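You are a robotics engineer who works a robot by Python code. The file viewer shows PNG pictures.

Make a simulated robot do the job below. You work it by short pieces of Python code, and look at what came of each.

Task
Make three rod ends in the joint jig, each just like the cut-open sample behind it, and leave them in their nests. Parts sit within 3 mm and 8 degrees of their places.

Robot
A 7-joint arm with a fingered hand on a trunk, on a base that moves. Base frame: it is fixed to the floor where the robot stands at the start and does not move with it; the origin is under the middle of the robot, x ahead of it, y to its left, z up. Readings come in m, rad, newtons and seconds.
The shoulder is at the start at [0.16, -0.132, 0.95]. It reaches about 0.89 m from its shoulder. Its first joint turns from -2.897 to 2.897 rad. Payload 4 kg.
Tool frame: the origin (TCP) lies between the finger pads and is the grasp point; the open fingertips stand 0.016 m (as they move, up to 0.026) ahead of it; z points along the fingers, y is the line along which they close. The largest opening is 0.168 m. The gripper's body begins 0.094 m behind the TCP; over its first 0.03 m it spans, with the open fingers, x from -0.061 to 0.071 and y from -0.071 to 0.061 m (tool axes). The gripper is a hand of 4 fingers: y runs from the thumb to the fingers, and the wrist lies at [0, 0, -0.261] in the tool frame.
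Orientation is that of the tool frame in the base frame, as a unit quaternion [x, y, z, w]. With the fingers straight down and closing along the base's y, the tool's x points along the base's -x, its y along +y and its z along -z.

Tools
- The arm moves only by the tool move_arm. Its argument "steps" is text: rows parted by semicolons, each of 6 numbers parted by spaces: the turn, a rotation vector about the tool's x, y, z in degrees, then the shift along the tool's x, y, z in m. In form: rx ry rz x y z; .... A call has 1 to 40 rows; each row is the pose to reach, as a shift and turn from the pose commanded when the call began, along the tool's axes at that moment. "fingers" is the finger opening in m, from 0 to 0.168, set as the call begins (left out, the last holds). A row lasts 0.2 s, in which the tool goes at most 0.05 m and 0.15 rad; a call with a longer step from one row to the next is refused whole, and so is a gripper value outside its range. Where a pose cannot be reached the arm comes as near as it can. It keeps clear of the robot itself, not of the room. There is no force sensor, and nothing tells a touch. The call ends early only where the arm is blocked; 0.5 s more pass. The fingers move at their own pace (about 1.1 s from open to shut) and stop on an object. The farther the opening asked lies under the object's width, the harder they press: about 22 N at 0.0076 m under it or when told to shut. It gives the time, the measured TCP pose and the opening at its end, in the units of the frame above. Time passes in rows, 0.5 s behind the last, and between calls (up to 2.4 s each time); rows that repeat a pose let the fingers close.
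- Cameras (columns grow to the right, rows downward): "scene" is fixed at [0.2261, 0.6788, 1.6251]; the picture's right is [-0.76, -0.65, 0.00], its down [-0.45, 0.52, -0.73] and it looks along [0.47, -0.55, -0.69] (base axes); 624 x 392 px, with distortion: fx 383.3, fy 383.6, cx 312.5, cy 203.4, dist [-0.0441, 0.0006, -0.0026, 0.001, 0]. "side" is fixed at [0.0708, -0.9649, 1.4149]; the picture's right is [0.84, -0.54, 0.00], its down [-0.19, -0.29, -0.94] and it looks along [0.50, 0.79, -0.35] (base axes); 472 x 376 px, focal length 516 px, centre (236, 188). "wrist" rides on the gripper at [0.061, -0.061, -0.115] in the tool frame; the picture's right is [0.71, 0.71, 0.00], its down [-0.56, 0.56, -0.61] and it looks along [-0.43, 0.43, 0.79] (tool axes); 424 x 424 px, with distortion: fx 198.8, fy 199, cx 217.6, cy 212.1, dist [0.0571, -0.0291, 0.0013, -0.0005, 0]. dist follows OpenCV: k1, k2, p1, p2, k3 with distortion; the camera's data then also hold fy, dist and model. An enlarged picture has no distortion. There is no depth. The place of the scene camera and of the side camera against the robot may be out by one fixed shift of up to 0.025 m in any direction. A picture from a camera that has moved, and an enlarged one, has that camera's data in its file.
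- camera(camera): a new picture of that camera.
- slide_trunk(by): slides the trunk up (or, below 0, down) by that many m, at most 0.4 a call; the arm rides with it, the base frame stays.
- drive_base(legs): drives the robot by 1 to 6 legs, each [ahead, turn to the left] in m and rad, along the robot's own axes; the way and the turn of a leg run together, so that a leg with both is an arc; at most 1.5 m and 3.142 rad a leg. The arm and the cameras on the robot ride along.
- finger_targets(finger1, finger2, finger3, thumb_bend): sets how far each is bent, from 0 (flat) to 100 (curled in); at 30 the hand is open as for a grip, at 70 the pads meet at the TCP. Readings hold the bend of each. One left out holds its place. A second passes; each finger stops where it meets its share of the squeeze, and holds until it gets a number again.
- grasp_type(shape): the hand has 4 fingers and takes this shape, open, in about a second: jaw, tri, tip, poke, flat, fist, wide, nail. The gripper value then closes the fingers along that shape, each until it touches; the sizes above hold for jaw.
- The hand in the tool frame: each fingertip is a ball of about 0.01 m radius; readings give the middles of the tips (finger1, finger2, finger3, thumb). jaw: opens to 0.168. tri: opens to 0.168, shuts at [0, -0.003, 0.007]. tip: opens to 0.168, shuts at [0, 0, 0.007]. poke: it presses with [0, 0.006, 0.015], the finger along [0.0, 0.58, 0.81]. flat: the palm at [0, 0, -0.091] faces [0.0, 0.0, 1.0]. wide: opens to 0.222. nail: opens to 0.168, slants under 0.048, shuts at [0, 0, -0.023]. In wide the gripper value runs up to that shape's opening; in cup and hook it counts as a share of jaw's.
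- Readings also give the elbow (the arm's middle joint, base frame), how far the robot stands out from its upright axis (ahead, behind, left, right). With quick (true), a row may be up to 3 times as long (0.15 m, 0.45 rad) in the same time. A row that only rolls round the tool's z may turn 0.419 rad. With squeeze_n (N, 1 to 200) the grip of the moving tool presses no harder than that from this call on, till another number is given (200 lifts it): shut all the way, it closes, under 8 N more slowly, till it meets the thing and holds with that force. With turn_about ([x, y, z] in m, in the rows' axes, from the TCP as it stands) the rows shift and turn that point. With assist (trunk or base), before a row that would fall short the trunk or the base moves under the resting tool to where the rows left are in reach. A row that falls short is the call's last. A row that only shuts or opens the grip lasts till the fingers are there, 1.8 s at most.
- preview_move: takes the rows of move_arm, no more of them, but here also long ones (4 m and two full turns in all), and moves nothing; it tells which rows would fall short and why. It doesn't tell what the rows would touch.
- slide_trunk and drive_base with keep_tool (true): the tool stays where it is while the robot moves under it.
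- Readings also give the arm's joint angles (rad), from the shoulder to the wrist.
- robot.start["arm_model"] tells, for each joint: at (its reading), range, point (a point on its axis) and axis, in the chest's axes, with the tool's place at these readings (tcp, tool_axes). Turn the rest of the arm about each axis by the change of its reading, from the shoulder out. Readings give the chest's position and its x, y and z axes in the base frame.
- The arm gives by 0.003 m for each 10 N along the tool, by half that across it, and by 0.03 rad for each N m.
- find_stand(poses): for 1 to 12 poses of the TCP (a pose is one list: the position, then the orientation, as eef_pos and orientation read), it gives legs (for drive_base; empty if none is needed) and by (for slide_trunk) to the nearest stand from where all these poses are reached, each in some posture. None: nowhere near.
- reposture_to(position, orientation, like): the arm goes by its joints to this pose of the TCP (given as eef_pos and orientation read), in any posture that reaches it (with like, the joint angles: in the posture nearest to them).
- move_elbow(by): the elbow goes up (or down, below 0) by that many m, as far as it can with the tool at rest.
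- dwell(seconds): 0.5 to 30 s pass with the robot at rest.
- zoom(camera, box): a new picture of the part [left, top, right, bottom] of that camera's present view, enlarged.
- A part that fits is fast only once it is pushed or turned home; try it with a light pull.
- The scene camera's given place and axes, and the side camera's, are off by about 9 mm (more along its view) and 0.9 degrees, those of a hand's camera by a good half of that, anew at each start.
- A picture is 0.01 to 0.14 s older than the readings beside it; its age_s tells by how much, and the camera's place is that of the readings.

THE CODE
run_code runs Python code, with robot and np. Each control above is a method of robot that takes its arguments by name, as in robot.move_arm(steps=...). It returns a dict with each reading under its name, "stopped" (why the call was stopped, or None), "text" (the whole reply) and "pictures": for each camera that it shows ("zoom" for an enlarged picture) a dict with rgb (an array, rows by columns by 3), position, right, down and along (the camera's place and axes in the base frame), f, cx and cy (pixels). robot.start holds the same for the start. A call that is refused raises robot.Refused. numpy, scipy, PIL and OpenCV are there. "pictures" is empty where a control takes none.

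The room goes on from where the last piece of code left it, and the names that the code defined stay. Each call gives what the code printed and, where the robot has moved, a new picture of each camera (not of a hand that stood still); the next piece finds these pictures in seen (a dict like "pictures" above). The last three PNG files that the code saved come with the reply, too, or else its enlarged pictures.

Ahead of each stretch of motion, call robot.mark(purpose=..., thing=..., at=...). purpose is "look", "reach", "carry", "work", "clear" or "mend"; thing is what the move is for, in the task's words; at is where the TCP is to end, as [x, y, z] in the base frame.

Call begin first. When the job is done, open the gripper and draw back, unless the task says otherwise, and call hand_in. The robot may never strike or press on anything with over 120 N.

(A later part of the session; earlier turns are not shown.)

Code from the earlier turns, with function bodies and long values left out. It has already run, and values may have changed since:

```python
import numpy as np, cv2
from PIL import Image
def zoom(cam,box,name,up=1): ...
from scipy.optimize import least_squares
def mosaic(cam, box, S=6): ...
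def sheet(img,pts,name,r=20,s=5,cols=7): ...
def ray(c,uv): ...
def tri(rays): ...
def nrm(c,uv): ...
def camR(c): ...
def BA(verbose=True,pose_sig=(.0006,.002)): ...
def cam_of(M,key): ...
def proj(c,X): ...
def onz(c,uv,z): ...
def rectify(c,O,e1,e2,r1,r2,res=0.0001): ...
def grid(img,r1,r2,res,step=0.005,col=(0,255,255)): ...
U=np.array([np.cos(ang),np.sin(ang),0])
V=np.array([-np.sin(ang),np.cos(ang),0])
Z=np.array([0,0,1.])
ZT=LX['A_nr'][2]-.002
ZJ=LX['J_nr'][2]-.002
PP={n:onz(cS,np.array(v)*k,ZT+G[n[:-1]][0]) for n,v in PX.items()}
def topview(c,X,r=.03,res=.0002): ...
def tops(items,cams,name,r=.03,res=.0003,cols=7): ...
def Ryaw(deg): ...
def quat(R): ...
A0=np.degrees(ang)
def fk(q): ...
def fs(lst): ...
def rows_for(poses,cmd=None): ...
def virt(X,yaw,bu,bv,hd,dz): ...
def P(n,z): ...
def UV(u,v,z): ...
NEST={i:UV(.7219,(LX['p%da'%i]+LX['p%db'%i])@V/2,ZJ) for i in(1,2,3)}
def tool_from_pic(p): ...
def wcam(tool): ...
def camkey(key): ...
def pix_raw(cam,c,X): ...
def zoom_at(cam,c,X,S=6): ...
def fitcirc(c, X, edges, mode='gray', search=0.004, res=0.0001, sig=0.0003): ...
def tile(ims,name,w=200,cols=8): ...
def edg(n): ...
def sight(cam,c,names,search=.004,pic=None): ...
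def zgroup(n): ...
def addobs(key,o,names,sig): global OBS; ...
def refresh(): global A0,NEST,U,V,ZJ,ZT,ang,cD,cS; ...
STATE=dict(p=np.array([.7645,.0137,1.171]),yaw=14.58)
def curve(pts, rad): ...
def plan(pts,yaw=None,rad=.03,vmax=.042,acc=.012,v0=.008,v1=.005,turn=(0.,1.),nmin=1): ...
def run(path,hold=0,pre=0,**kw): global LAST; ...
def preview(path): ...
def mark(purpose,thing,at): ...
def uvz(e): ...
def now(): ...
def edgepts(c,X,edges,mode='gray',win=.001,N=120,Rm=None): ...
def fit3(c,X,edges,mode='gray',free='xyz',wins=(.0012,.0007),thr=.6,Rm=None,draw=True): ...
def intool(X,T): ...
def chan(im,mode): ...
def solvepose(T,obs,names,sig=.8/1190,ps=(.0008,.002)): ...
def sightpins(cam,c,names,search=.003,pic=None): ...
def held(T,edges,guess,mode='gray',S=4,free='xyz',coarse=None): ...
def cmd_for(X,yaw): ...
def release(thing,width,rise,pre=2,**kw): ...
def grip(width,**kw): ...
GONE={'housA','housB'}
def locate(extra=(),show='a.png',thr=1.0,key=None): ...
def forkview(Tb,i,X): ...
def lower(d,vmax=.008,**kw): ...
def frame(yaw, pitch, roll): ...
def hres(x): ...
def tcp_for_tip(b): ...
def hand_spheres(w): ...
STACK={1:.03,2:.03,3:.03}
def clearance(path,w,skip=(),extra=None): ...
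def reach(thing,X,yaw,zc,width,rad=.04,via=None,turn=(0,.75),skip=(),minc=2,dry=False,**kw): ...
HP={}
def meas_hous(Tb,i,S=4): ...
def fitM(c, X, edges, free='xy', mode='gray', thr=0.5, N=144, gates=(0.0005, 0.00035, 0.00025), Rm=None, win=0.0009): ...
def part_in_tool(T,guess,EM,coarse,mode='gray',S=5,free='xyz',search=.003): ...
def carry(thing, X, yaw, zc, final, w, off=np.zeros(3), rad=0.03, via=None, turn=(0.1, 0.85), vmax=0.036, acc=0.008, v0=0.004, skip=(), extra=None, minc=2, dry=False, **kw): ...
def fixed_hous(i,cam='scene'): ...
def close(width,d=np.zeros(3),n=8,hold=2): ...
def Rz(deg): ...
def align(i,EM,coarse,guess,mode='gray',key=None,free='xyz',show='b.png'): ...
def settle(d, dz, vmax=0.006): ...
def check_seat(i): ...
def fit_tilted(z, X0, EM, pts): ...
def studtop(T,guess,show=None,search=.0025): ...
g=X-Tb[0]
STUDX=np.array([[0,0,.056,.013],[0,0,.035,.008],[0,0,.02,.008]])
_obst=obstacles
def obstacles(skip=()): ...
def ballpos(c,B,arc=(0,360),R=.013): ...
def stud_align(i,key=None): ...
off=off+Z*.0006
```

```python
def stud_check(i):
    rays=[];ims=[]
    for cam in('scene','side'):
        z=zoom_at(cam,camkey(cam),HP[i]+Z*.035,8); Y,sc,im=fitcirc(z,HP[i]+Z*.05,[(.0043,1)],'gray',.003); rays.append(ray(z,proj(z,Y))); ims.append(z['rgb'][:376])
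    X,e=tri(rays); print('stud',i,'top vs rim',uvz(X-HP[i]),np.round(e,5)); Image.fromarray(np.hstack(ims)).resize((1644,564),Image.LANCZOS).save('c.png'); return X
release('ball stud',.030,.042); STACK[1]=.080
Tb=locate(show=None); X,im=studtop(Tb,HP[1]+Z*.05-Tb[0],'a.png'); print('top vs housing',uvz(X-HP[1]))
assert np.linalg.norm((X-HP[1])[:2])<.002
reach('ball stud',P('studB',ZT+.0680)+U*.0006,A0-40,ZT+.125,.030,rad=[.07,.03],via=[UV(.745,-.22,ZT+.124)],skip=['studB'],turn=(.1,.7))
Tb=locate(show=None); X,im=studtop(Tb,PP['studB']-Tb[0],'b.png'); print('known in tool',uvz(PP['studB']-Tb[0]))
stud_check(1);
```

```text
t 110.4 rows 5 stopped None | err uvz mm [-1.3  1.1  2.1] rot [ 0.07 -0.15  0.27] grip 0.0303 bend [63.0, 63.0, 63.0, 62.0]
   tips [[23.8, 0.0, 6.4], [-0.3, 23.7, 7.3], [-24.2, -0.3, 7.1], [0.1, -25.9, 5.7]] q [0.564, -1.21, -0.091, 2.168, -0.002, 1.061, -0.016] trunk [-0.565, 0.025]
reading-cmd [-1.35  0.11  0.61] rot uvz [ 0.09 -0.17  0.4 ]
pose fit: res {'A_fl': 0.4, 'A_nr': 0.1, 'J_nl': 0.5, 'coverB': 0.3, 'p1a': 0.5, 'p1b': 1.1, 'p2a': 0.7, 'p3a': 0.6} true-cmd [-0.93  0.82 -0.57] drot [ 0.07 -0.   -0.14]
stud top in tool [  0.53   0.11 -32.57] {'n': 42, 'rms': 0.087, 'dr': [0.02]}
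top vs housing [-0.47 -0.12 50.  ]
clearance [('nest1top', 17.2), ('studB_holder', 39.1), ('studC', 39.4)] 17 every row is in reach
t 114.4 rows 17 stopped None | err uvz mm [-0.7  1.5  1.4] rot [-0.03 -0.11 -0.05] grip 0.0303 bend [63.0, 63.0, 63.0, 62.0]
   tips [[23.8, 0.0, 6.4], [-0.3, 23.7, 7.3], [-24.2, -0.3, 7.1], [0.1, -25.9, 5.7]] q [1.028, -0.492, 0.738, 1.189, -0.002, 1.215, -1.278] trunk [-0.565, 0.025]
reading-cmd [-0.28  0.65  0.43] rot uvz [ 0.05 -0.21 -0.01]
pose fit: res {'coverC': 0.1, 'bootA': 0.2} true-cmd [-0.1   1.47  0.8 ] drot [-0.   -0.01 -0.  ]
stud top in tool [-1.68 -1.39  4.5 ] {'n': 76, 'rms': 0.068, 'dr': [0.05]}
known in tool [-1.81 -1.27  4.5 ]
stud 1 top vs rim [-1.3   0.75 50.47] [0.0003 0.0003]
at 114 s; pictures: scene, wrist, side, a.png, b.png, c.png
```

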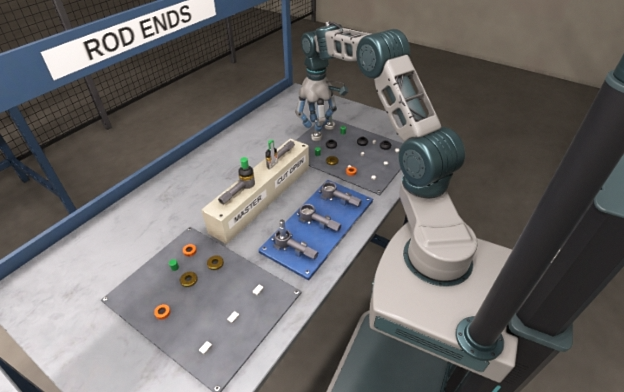

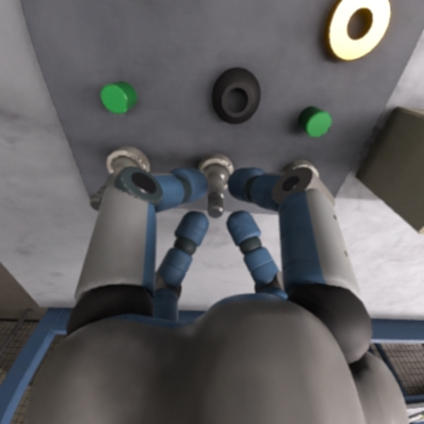

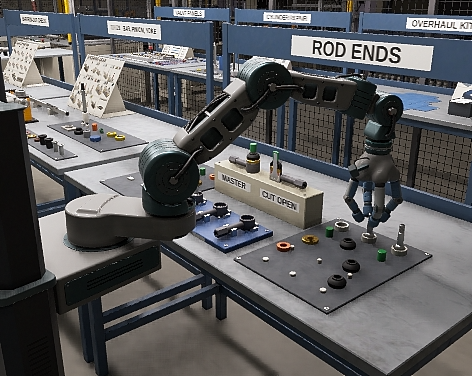

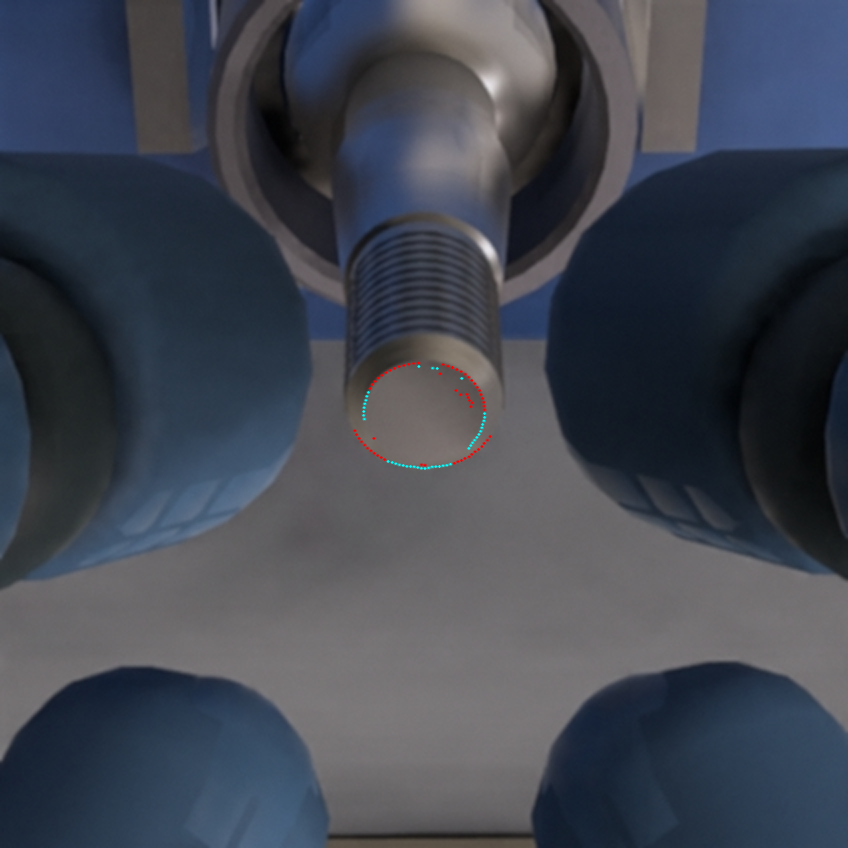

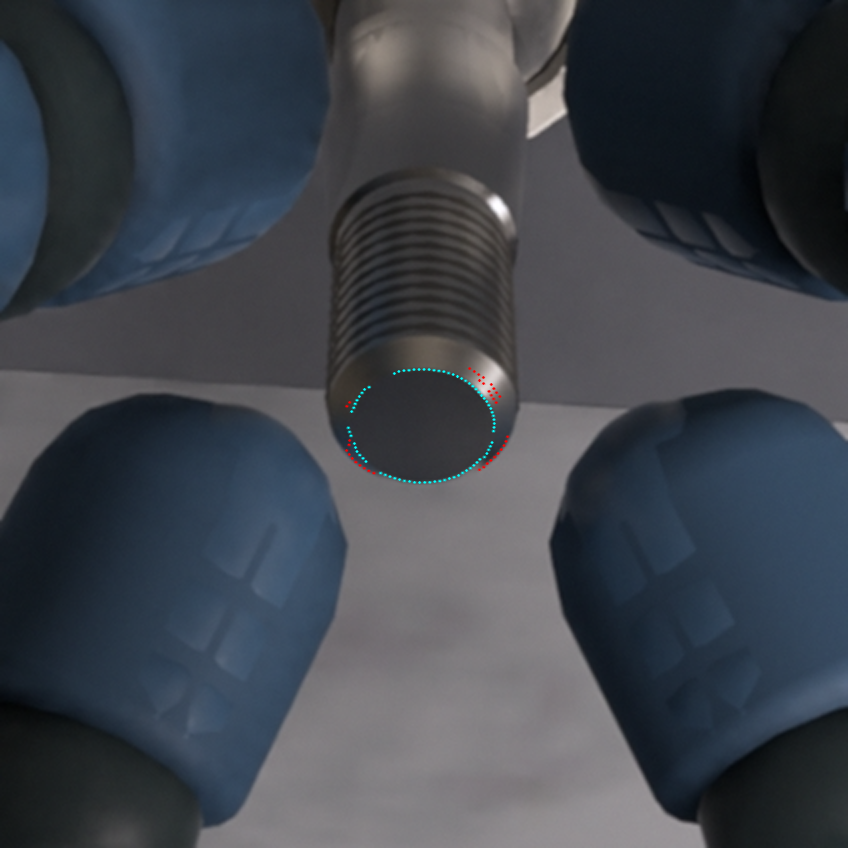

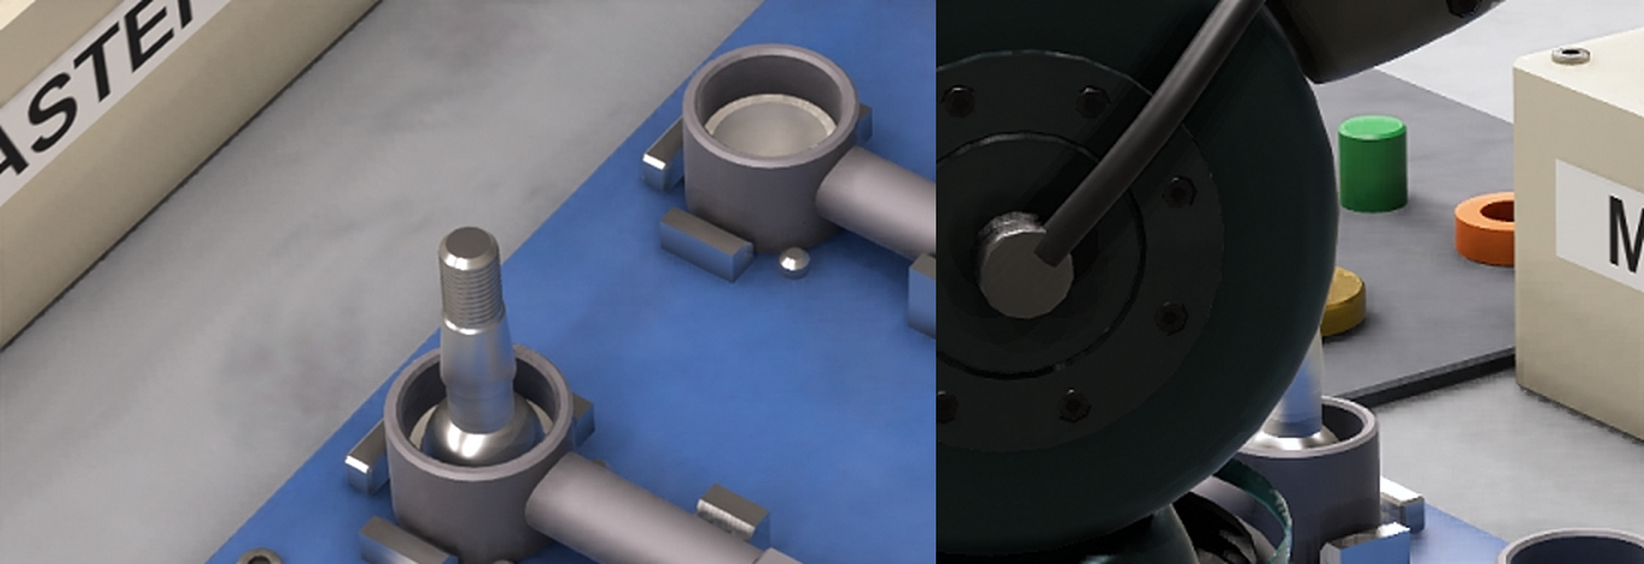

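```python
GCS=Ryaw(A0-45).T@(U*.0004+V*.0007)
def take_stud(n,i,Tb,X):
    global off
    d=X-Tb[0]-Ryaw(STATE['yaw'])@GCS; d[2]=X[2]-Tb[0][2]-.0062
    close(.002,d,n=10,hold=3)
    T2=locate(show=None); X2,im=studtop(T2,np.r_[(Ryaw(STATE['yaw'])@GCS)[:2],PP[n][2]-T2[0][2]],'a.png'); print('moved',uvz(X2-PP[n]))
    assert np.linalg.norm((X2-PP[n])[:2])<.002
    off=Rz(A0-45-STATE['yaw'])@(X2-T2[0]); off[2]+=.0003; GONE.add(n)
    carry('ball stud',np.r_[HP[i][:2],ZJ+.035+.073-off[2]]-U*.0004-V*.0004,A0-45,ZJ+.120,NEST[i]+Z*.0735,.008,off,rad=[.025,.06,.02],via=[UV(.75,-.24,ZJ+.120)],extra=STUDX,vmax=.034,acc=.007,turn=(.1,.5),skip=[n+'_holder','nest%d'%i])
take_stud('studB',2,Tb,X)
Tb,X,Bw=stud_align(2,'s18')
```

```text
t 115.7 rows 4 stopped None | err uvz mm [-0.3  0.8 -1.1] rot [-0.03 -0.11 -0.05] grip 0.0086 bend [69.0, 68.0, 68.0, 68.0]
   tips [[11.8, -0.2, 6.6], [0.2, 13.2, 6.5], [-13.8, 0.4, 6.7], [0.0, -13.8, 6.3]] q [1.033, -0.49, 0.74, 1.192, -0.002, 1.208, -1.283] trunk [-0.565, 0.025]
reading-cmd [ 0.24  1.82 -1.73] rot uvz [ 0.12 -0.03 -0.02]
pose fit: res {'B_fl': 0.7, 'coverC': 0.3, 'bootA': 0.6} true-cmd [ 0.02  1.19 -0.69] drot [ 0.08 -0.03  0.09]
stud top in tool [1.19 0.5  7.69] {'n': 73, 'rms': 0.069, 'dr': [-0.0]}
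moved [ 1.12 -0.63  0.  ]
clearance [('shank2', 16.3), ('nest3', 21.0), ('bootA', 35.0)] 19 every row is in reach
t 120.0 rows 19 stopped None | err uvz mm [-0.8  0.2  0.2] rot [-0.11  0.04  0.16] grip 0.0078 bend [69.0, 68.0, 68.0, 68.0]
   tips [[11.8, -0.2, 6.6], [0.9, 13.3, 6.2], [-13.8, 0.4, 6.7], [0.4, -11.9, 6.0]] q [0.78, -1.143, -0.187, 2.316, 0.003, 1.012, -0.298] trunk [-0.565, 0.025]
reading-cmd [-0.31 -0.27  0.12] rot uvz [-0.13 -0.15  0.15]
pose fit: res {'J_nl': 0.6, 'J_fr': 0.3, 'J_nr': 0.9, 'S_l': 0.5, 'ringA': 0.5, 'coverA': 0.4, 'p1b': 0.6, 'p2a': 0.2, 'p3a': 0.7} true-cmd [-0.73 -0.14  0.58] drot [-0.01  0.11 -0.01]
stud top in tool [1.35 0.53 7.99] {'n': 87, 'rms': 0.116, 'dr': [0.08]}
top vs housing [ 0.28 -0.4  78.28] ball (wrist) [ 0.29 -1.08 15.28] 40
at 120 s; pictures: scene, wrist, side, a.png, b.png, c.png
```

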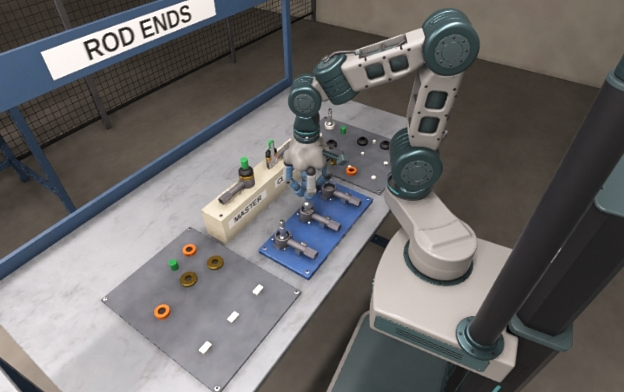

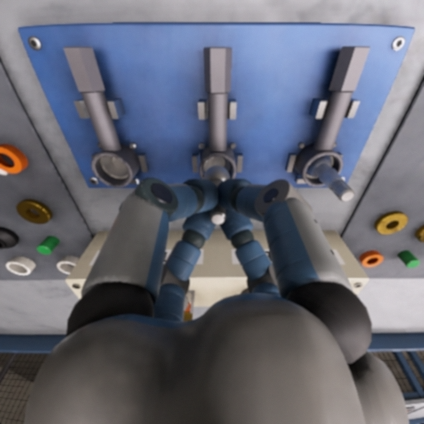

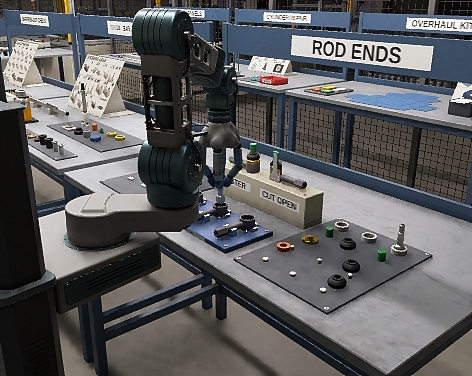

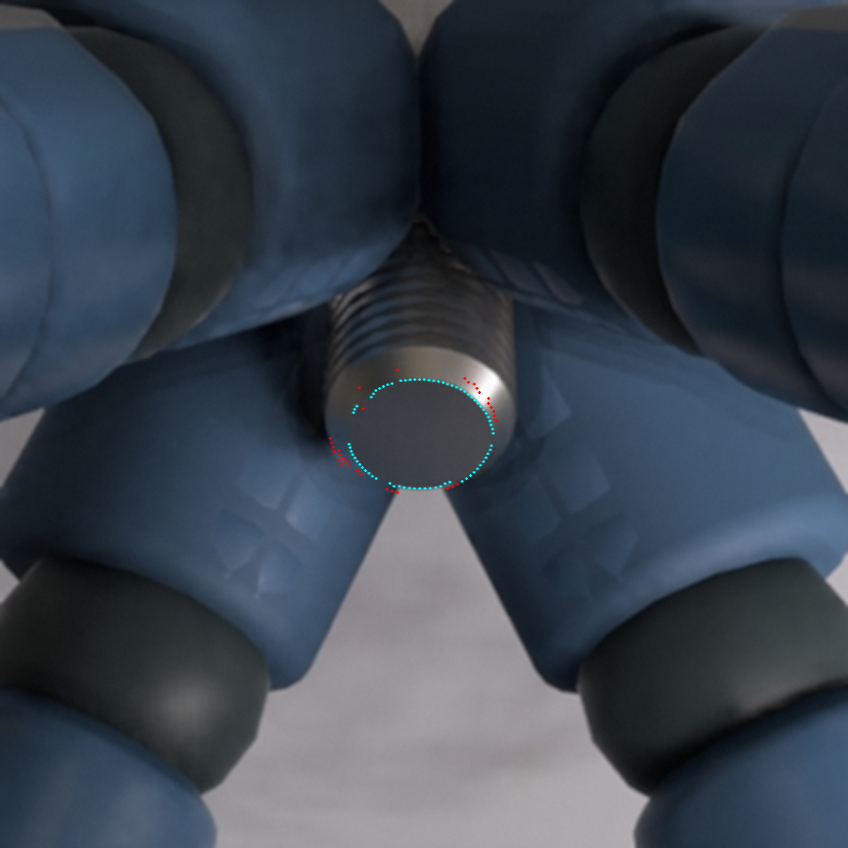

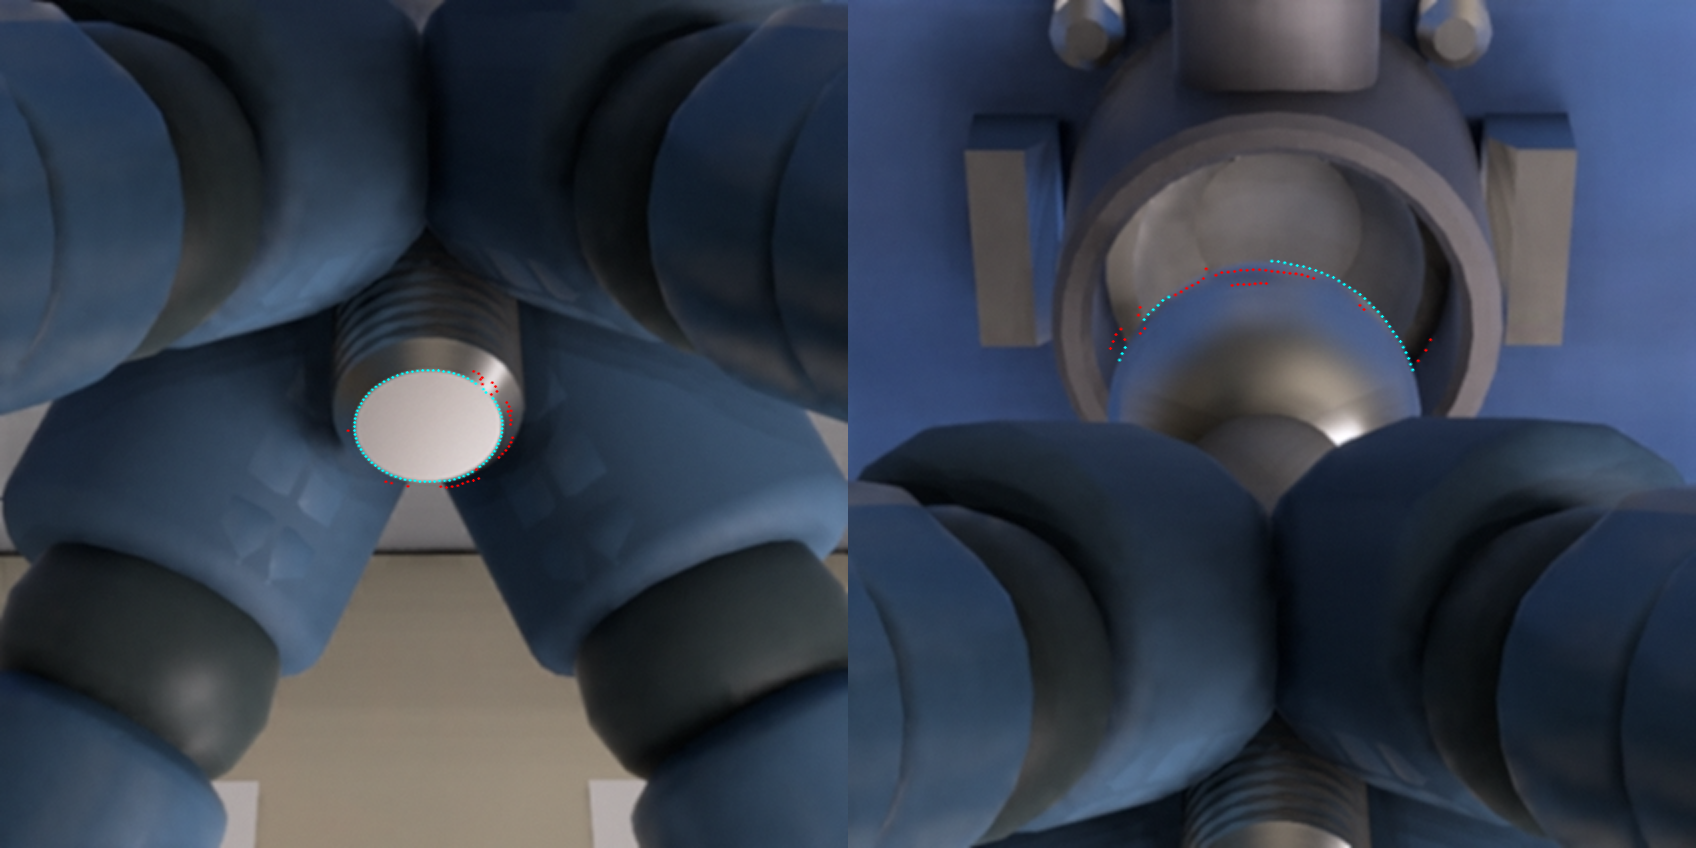

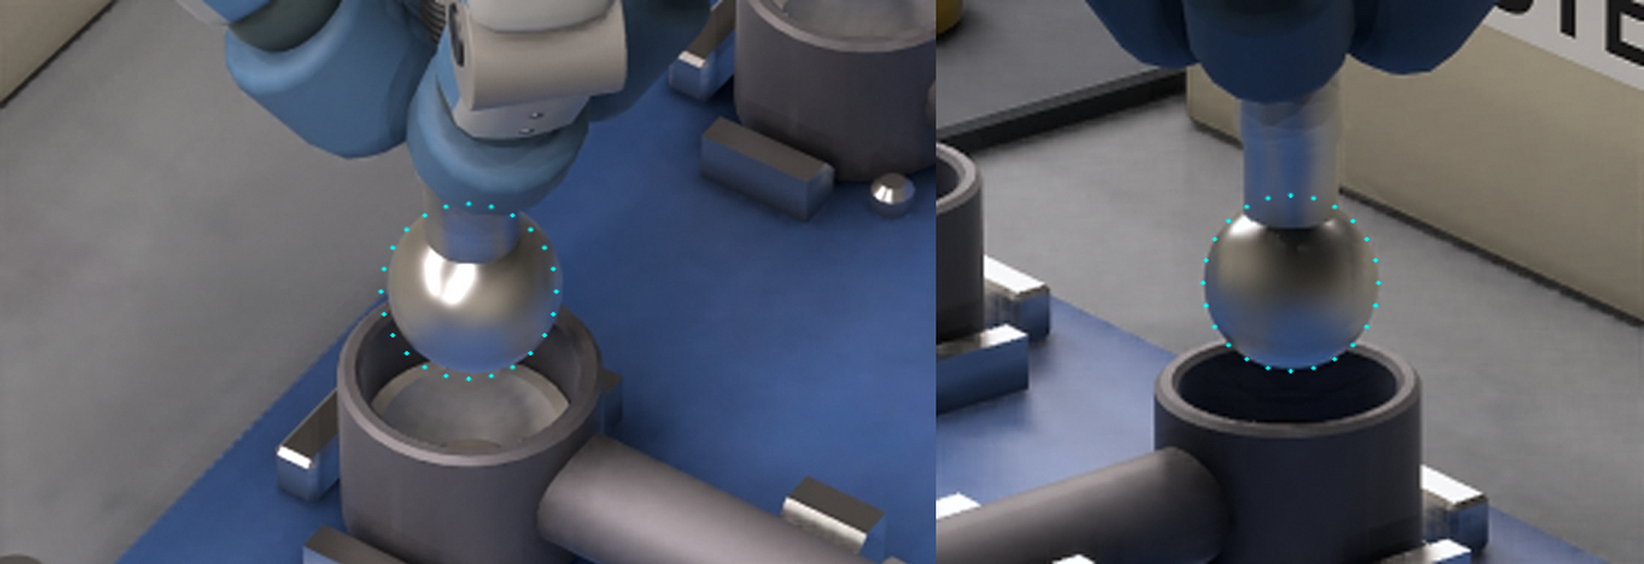

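```python
e=(X+Bw+Z*.063)/2-HP[2]
settle(-e+U*.0002,-(e[2]-.0495),vmax=.007)
Tb,X,Bw=stud_align(2)
assert np.linalg.norm((X-HP[2])[:2])<.002 and abs((X-HP[2])[2]-.05)<.0015
release('ball stud',.030,.042); STACK[2]=.080
Tb=locate(show=None); X,im=studtop(Tb,HP[2]+Z*.05-Tb[0],'a.png'); print('top vs housing',uvz(X-HP[2]))
assert np.linalg.norm((X-HP[2])[:2])<.002
reach('ball stud',P('studC',ZT+.0672)-U*.0008-V*.001,A0-45,ZT+.125,.030,rad=[.07,.03],via=[UV(.76,-.22,ZT+.124)],skip=['studC'],turn=(.1,.7))
Tb=locate(show=None); X,im=studtop(Tb,PP['studC']-Tb[0],'b.png'); print('known in tool',uvz(PP['studC']-Tb[0]))
stud_check(2);
```

```text
t 121.7 rows 6 stopped None | err uvz mm [-0.5  0.1  1.2] rot [-0.11  0.04  0.27] grip 0.0079 bend [69.0, 68.0, 68.0, 68.0]
   tips [[11.8, -0.2, 6.6], [0.9, 13.3, 6.2], [-12.7, -0.5, 7.5], [0.4, -11.9, 6.0]] q [0.773, -1.138, -0.133, 2.374, 0.002, 0.899, -0.297] trunk [-0.565, 0.025]
reading-cmd [1.01 1.28 2.08] rot uvz [-0.01 -0.13  0.2 ]
pose fit: res {'J_nr': 0.7, 'S_l': 0.5, 'ringA': 0.7, 'coverA': 0.6, 'p1b': 0.9, 'p2a': 0.6, 'p3a': 1.3} true-cmd [-0.56  0.5   0.98] drot [-0.03  0.07 -0.06]
stud top in tool [1.46 0.43 7.99] {'n': 63, 'rms': 0.074, 'dr': [0.04]}
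top vs housing [ 0.48  0.88 49.9 ] ball (wrist) [ -0.07   0.45 -13.1 ] 27
t 124.0 rows 5 stopped None | err uvz mm [-2.3  0.   1. ] rot [-0.07 -0.22  0.16] grip 0.0297 bend [63.0, 63.0, 63.0, 63.0]
   tips [[24.9, -0.4, 7.8], [0.0, 24.3, 7.1], [-24.1, 0.2, 7.0], [0.2, -24.6, 6.9]] q [0.827, -1.21, -0.185, 2.264, 0.003, 1.061, -0.281] trunk [-0.565, 0.025]
reading-cmd [-1.82  0.38 -0.41] rot uvz [ 0.03 -0.08  0.06]
pose fit: res {'J_nl': 0.6, 'J_fr': 0.2, 'J_nr': 0.5, 'ringA': 0.7, 'ringC': 0.2, 'coverA': 0.1, 'p1b': 0.6, 'p2a': 0.4, 'p3a': 0.6} true-cmd [-1.74  0.56  0.51] drot [-0.04 -0.13  0.07]
stud top in tool [  1.73  -0.08 -33.44] {'n': 78, 'rms': 0.08, 'dr': [0.06]}
top vs housing [-0.43  0.43 50.  ]
clearance [('nest2top', 16.8), ('studC_holder', 38.3), ('nest2', 39.2)] 16 every row is in reach
t 127.6 rows 16 stopped None | err uvz mm [-0.7  0.6  0.1] rot [-0.04 -0.11  0.16] grip 0.0297 bend [63.0, 63.0, 63.0, 63.0]
   tips [[24.9, -0.4, 7.8], [0.0, 24.3, 7.1], [-24.1, 0.2, 7.0], [0.2, -24.6, 6.9]] q [1.002, -0.304, 0.948, 0.819, 0.003, 1.374, -1.361] trunk [-0.565, 0.025]
reading-cmd [-0.44  0.42  0.32] rot uvz [-0.04 -0.01  0.23]
pose fit: res {'B_fr': 0.4, 'B_fl': 0.5, 'bootA': 0.4} true-cmd [-0.68 -0.    0.34] drot [0.03 0.02 0.07]
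stud top in tool [0.59 0.94 5.76] {'n': 84, 'rms': 0.041, 'dr': [0.03]}
known in tool [0.18 1.2  5.76]
stud 2 top vs rim [ 2.06 -1.76 48.33] [0.001 0.001]
at 128 s; pictures: scene, wrist, side, a.png, b.png, c.png
```

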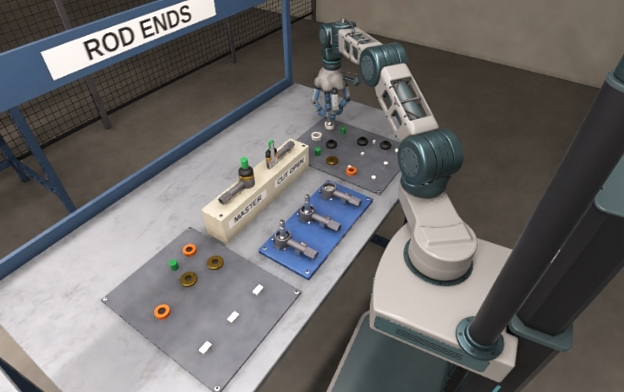

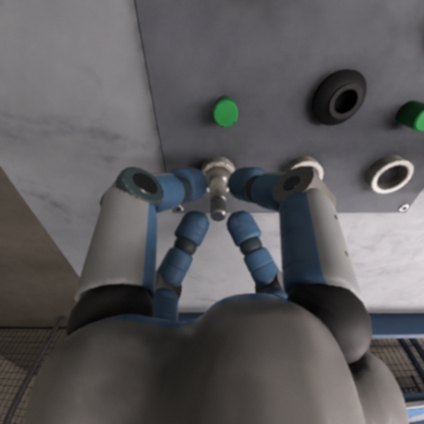

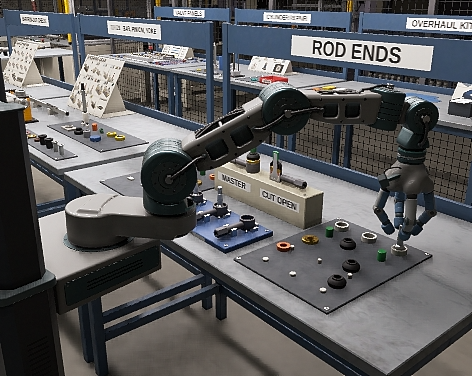

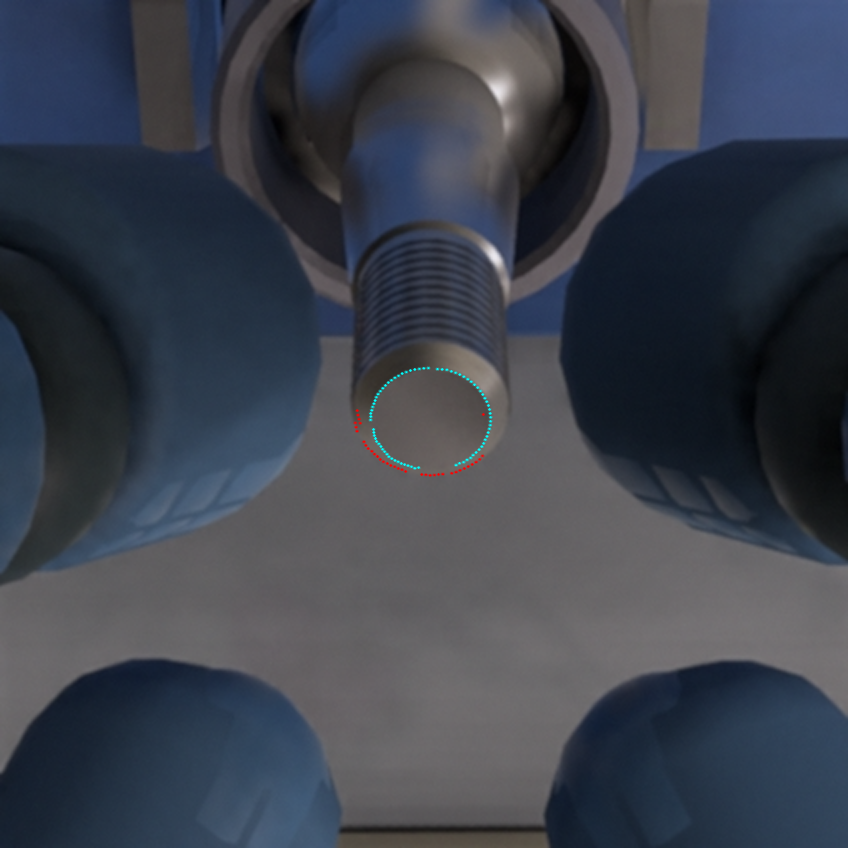

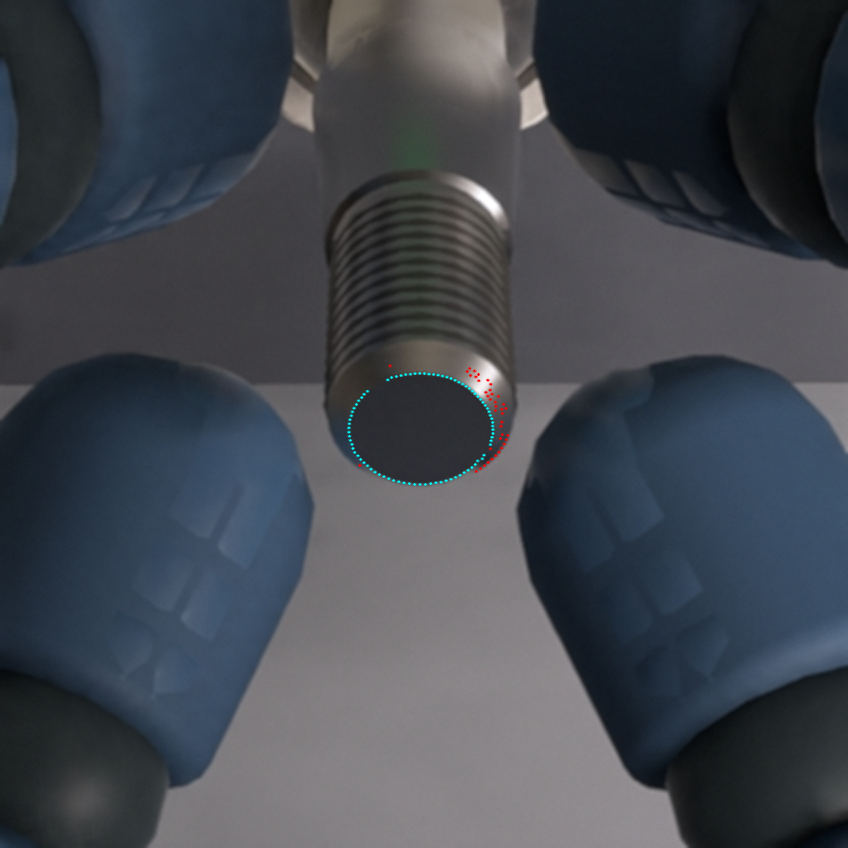

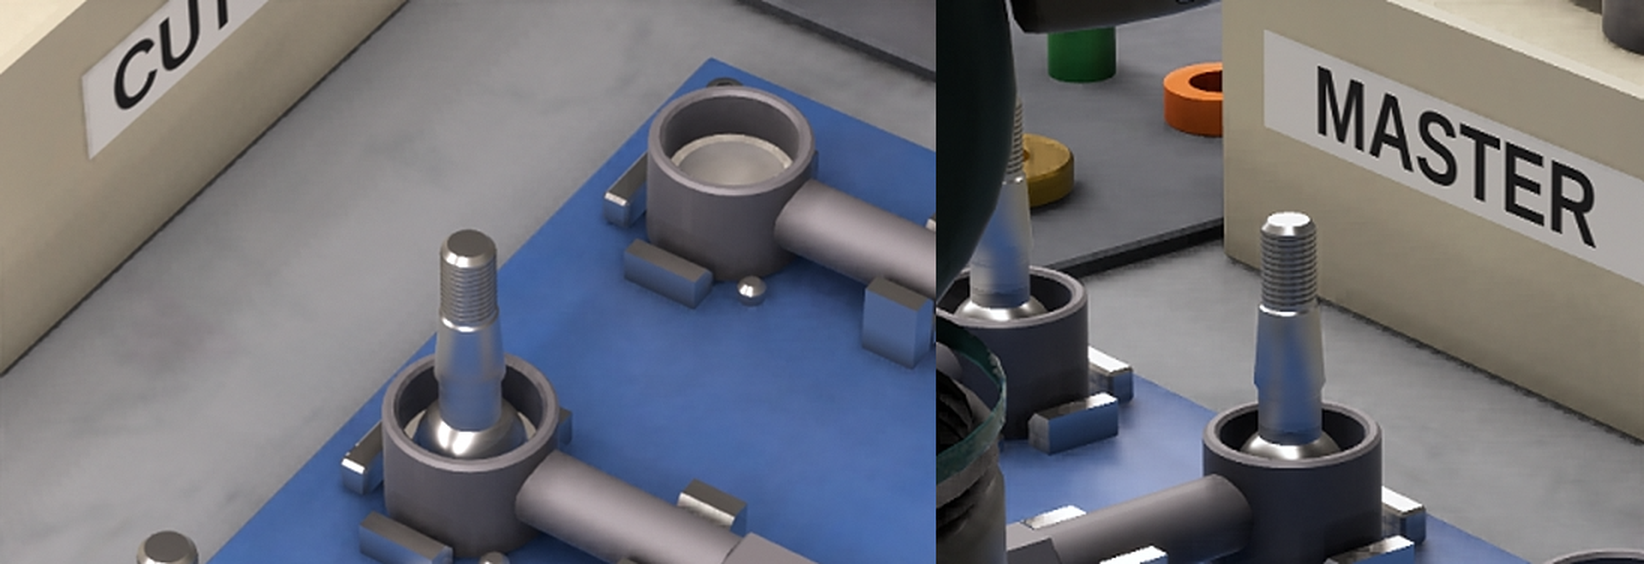

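```python
take_stud('studC',3,Tb,X)
Tb,X,Bw=stud_align(3,'s19')
```

```text
t 129.6 rows 4 stopped None | err uvz mm [-0.8  0.6 -1.1] rot [-0.04 -0.11  0.16] grip 0.0057 bend [69.0, 67.0, 69.0, 69.0]
   tips [[13.1, -0.1, 7.0], [1.0, 14.4, 6.5], [-13.3, -0.4, 7.2], [-0.3, -12.0, 7.1]] q [0.998, -0.302, 0.951, 0.815, 0.003, 1.375, -1.361] trunk [-0.565, 0.025]
reading-cmd [-0.77  0.9  -0.03] rot uvz [0.04 0.05 0.13]
pose fit: res {'B_fl': 0.4, 'bootA': 0.4} true-cmd [-0.11  0.38 -0.37] drot [ 0.06 -0.03  0.12]
stud top in tool [1.54 2.38 6.91] {'n': 80, 'rms': 0.051, 'dr': [0.02]}
moved [2.12 1.8  0.  ]
Traceback (most recent call last):
  File "code76", line 2, in <module>
    take_stud('studC',3,Tb,X)
    ~~~~~~~~~^^^^^^^^^^^^^^^^
  File "code74", line 8, in take_stud
    assert np.linalg.norm((X2-PP[n])[:2])<.002
           ^^^^^^^^^^^^^^^^^^^^^^^^^^^^^^^^^^^
AssertionError
at 130 s; pictures: scene, wrist, side, a.png
```

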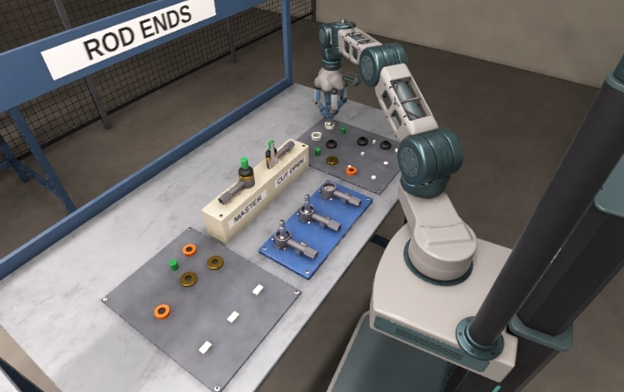

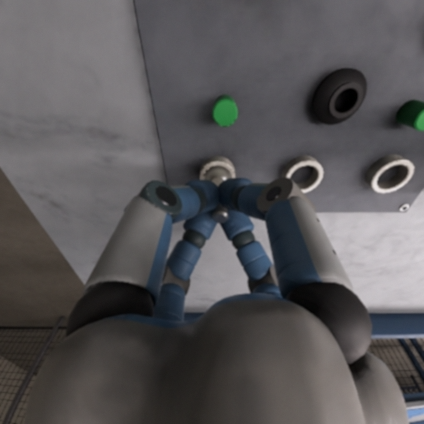

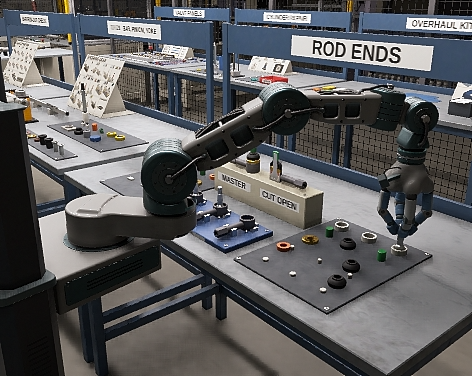

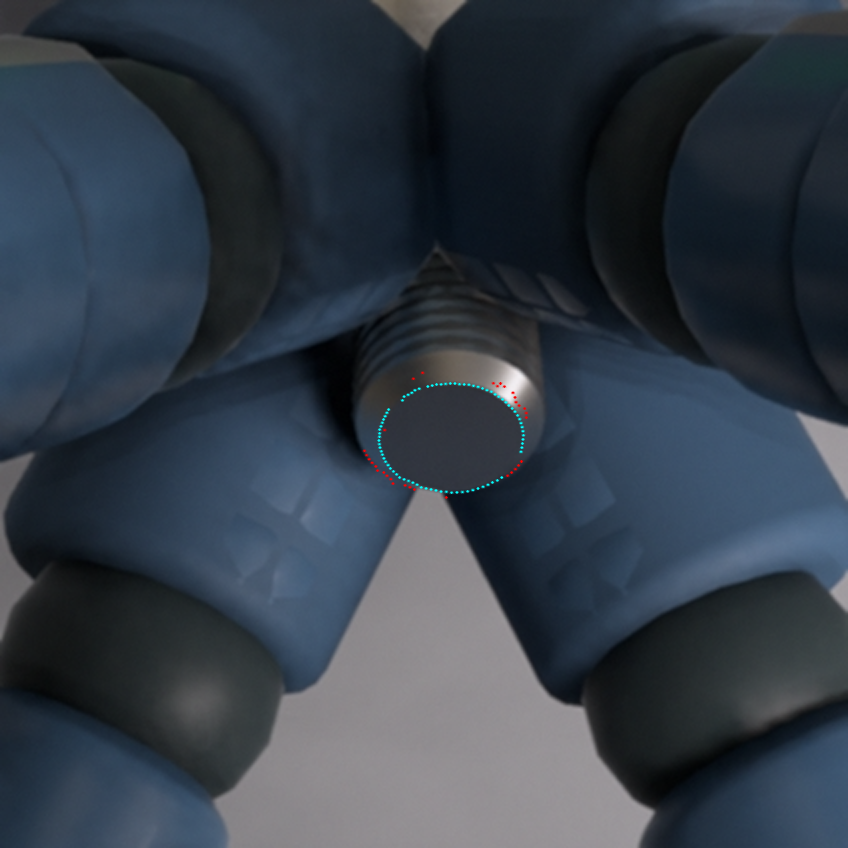

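```python
mark('carry','ball stud',NEST[3]+Z*.0735)
run(plan([STATE['p']+Z*.012],vmax=.006,acc=.003,v0=.003,v1=.005))
T=now(); X,im=studtop(T,U*.0015+V*.0022+Z*.0069,'a.png'); off=X-T[0]
z=zoom_at('wrist',wcam(T),X-Z*.063,6); Bw,n,im2=ballpos(z,X-Z*.063-U*.001-V*.0015,(200,340)); print('ball in tool',uvz(Bw-T[0]),n); Image.fromarray(im2).save('b.png')
```

```text
t 130.6 rows 3 stopped None | err uvz mm [-0.9  0.2  0.7] rot [-0.04 -0.11  0.16] grip 0.0057 bend [69.0, 67.0, 69.0, 69.0]
   tips [[13.1, -0.1, 7.0], [1.0, 14.4, 6.5], [-13.3, -0.4, 7.2], [-0.3, -12.0, 7.1]] q [0.99, -0.29, 0.939, 0.794, 0.003, 1.407, -1.363] trunk [-0.565, 0.025]
reading-cmd [-0.24 -0.75 -0.79] rot uvz [-0.07 -0.04  0.09]
stud top in tool [1.47 2.36 6.9 ] {'n': 80, 'rms': 0.051, 'dr': [0.01]}
ball in tool [  0.87   1.   -56.1 ] 57
at 131 s; pictures: scene, wrist, side, a.png, b.png
```

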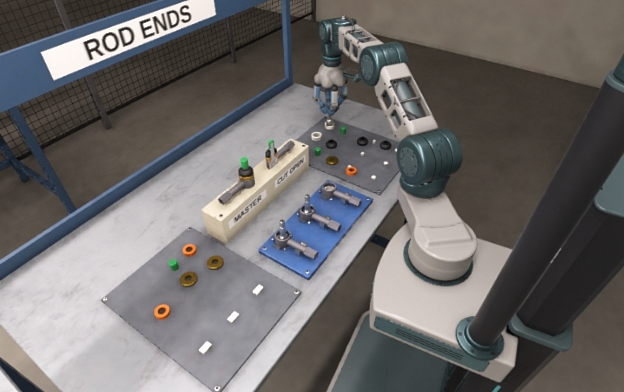

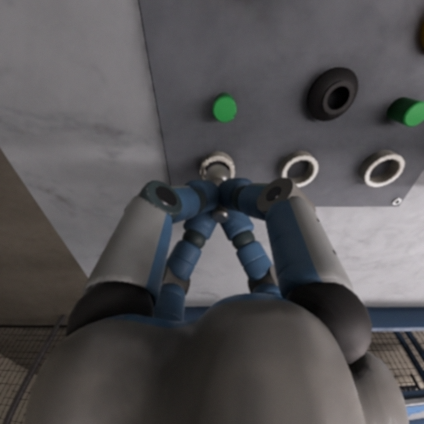

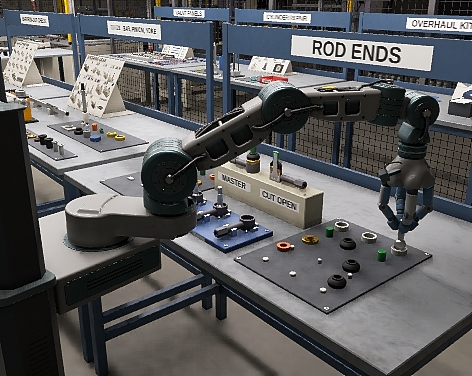

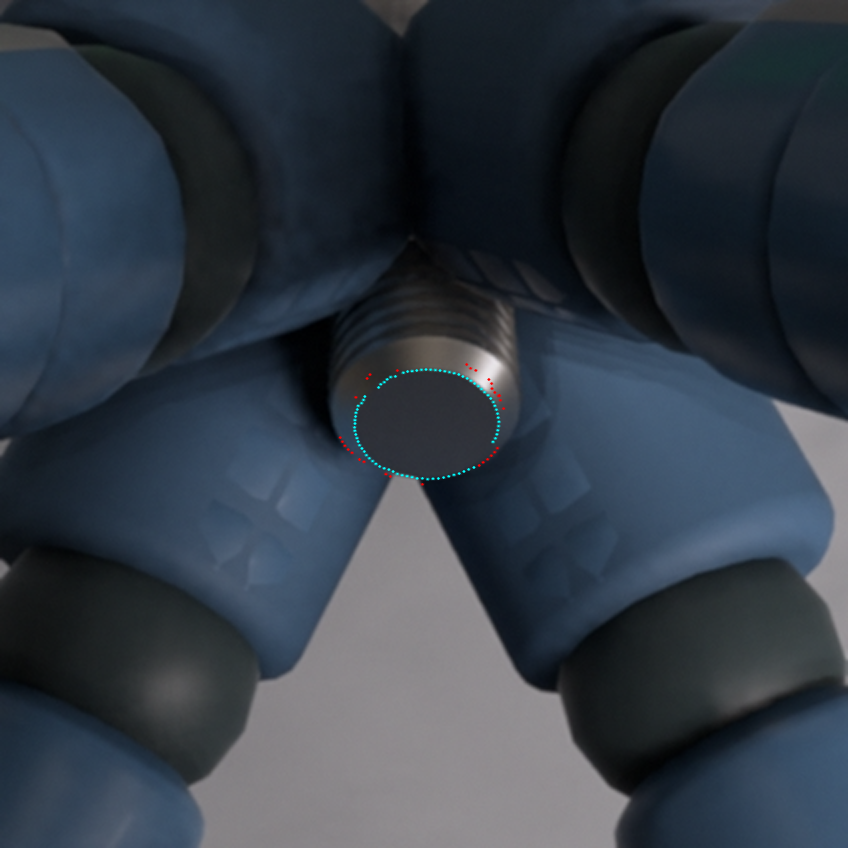

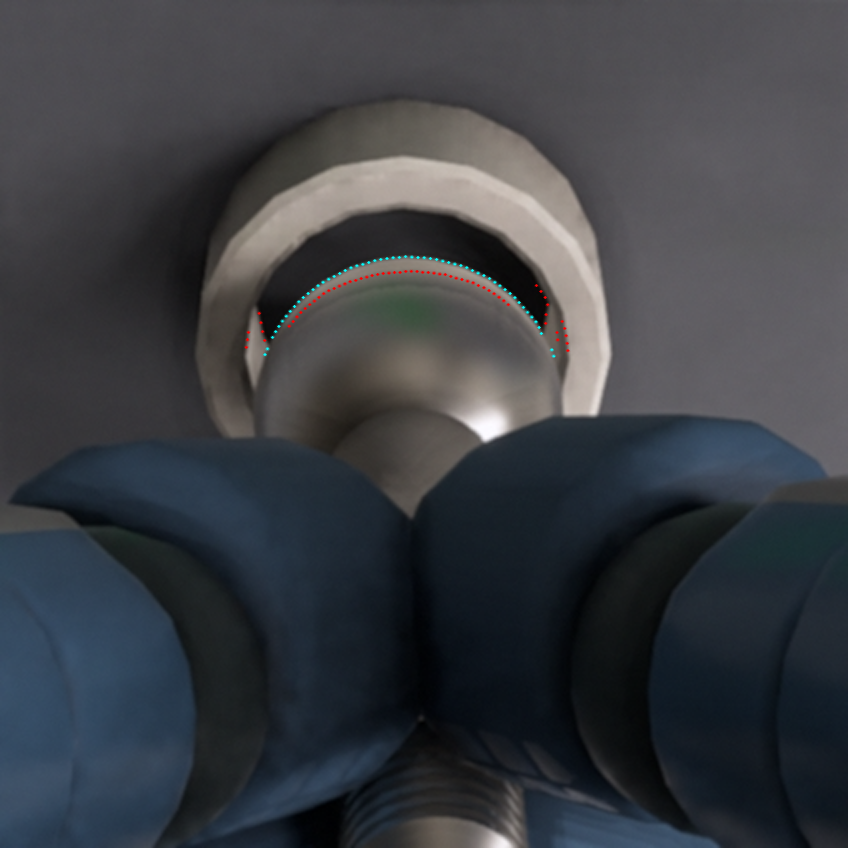

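```python
GONE.add('studC'); offB=Bw-T[0]
carry('ball stud',np.r_[HP[3][:2],ZJ+.035+.073-off[2]]-U*.0004-V*.0002,A0-45,ZJ+.118,NEST[3]+Z*.0735,.008,offB,rad=[.025,.06,.02],via=[UV(.77,-.26,ZJ+.118)],extra=STUDX,vmax=.034,acc=.007,skip=['studC_holder','nest3'])
Tb,X,Bw=stud_align(3,'s19')
```

```text
clearance [('shank3', 17.3), ('bootA', 38.1), ('capC', 38.9)] 17 every row is in reach
t 134.5 rows 17 stopped None | err uvz mm [-2.1  1.5 -0.5] rot [-0.15 -0.07  0.27] grip 0.0051 bend [69.0, 67.0, 69.0, 71.0]
   tips [[13.1, -0.1, 7.0], [1.0, 14.4, 6.5], [-11.8, -0.6, 6.2], [0.0, -10.5, 6.7]] q [1.03, -1.047, -0.183, 2.311, 0.003, 1.014, -0.646] trunk [-0.565, 0.025]
reading-cmd [-0.62  1.34 -1.45] rot uvz [-0.09 -0.1   0.11]
pose fit: res {'J_fr': 0.6, 'J_nr': 0.7, 'B_nl': 0.4, 'ringC': 0.2, 'bootA': 0.2, 'p1b': 0.5, 'p2b': 0.9, 'p3a': 0.5, 'p3b': 1.6} true-cmd [-2.26  0.82 -0.11] drot [-0.1   0.08  0.06]
stud top in tool [1.66 2.47 6.9 ] {'n': 90, 'rms': 0.088, 'dr': [0.08]}
top vs housing [-0.57  2.1  77.59] ball (wrist) [-0.44  0.92 14.59] 49
at 134 s; pictures: scene, wrist, side, b.png, c.png
```

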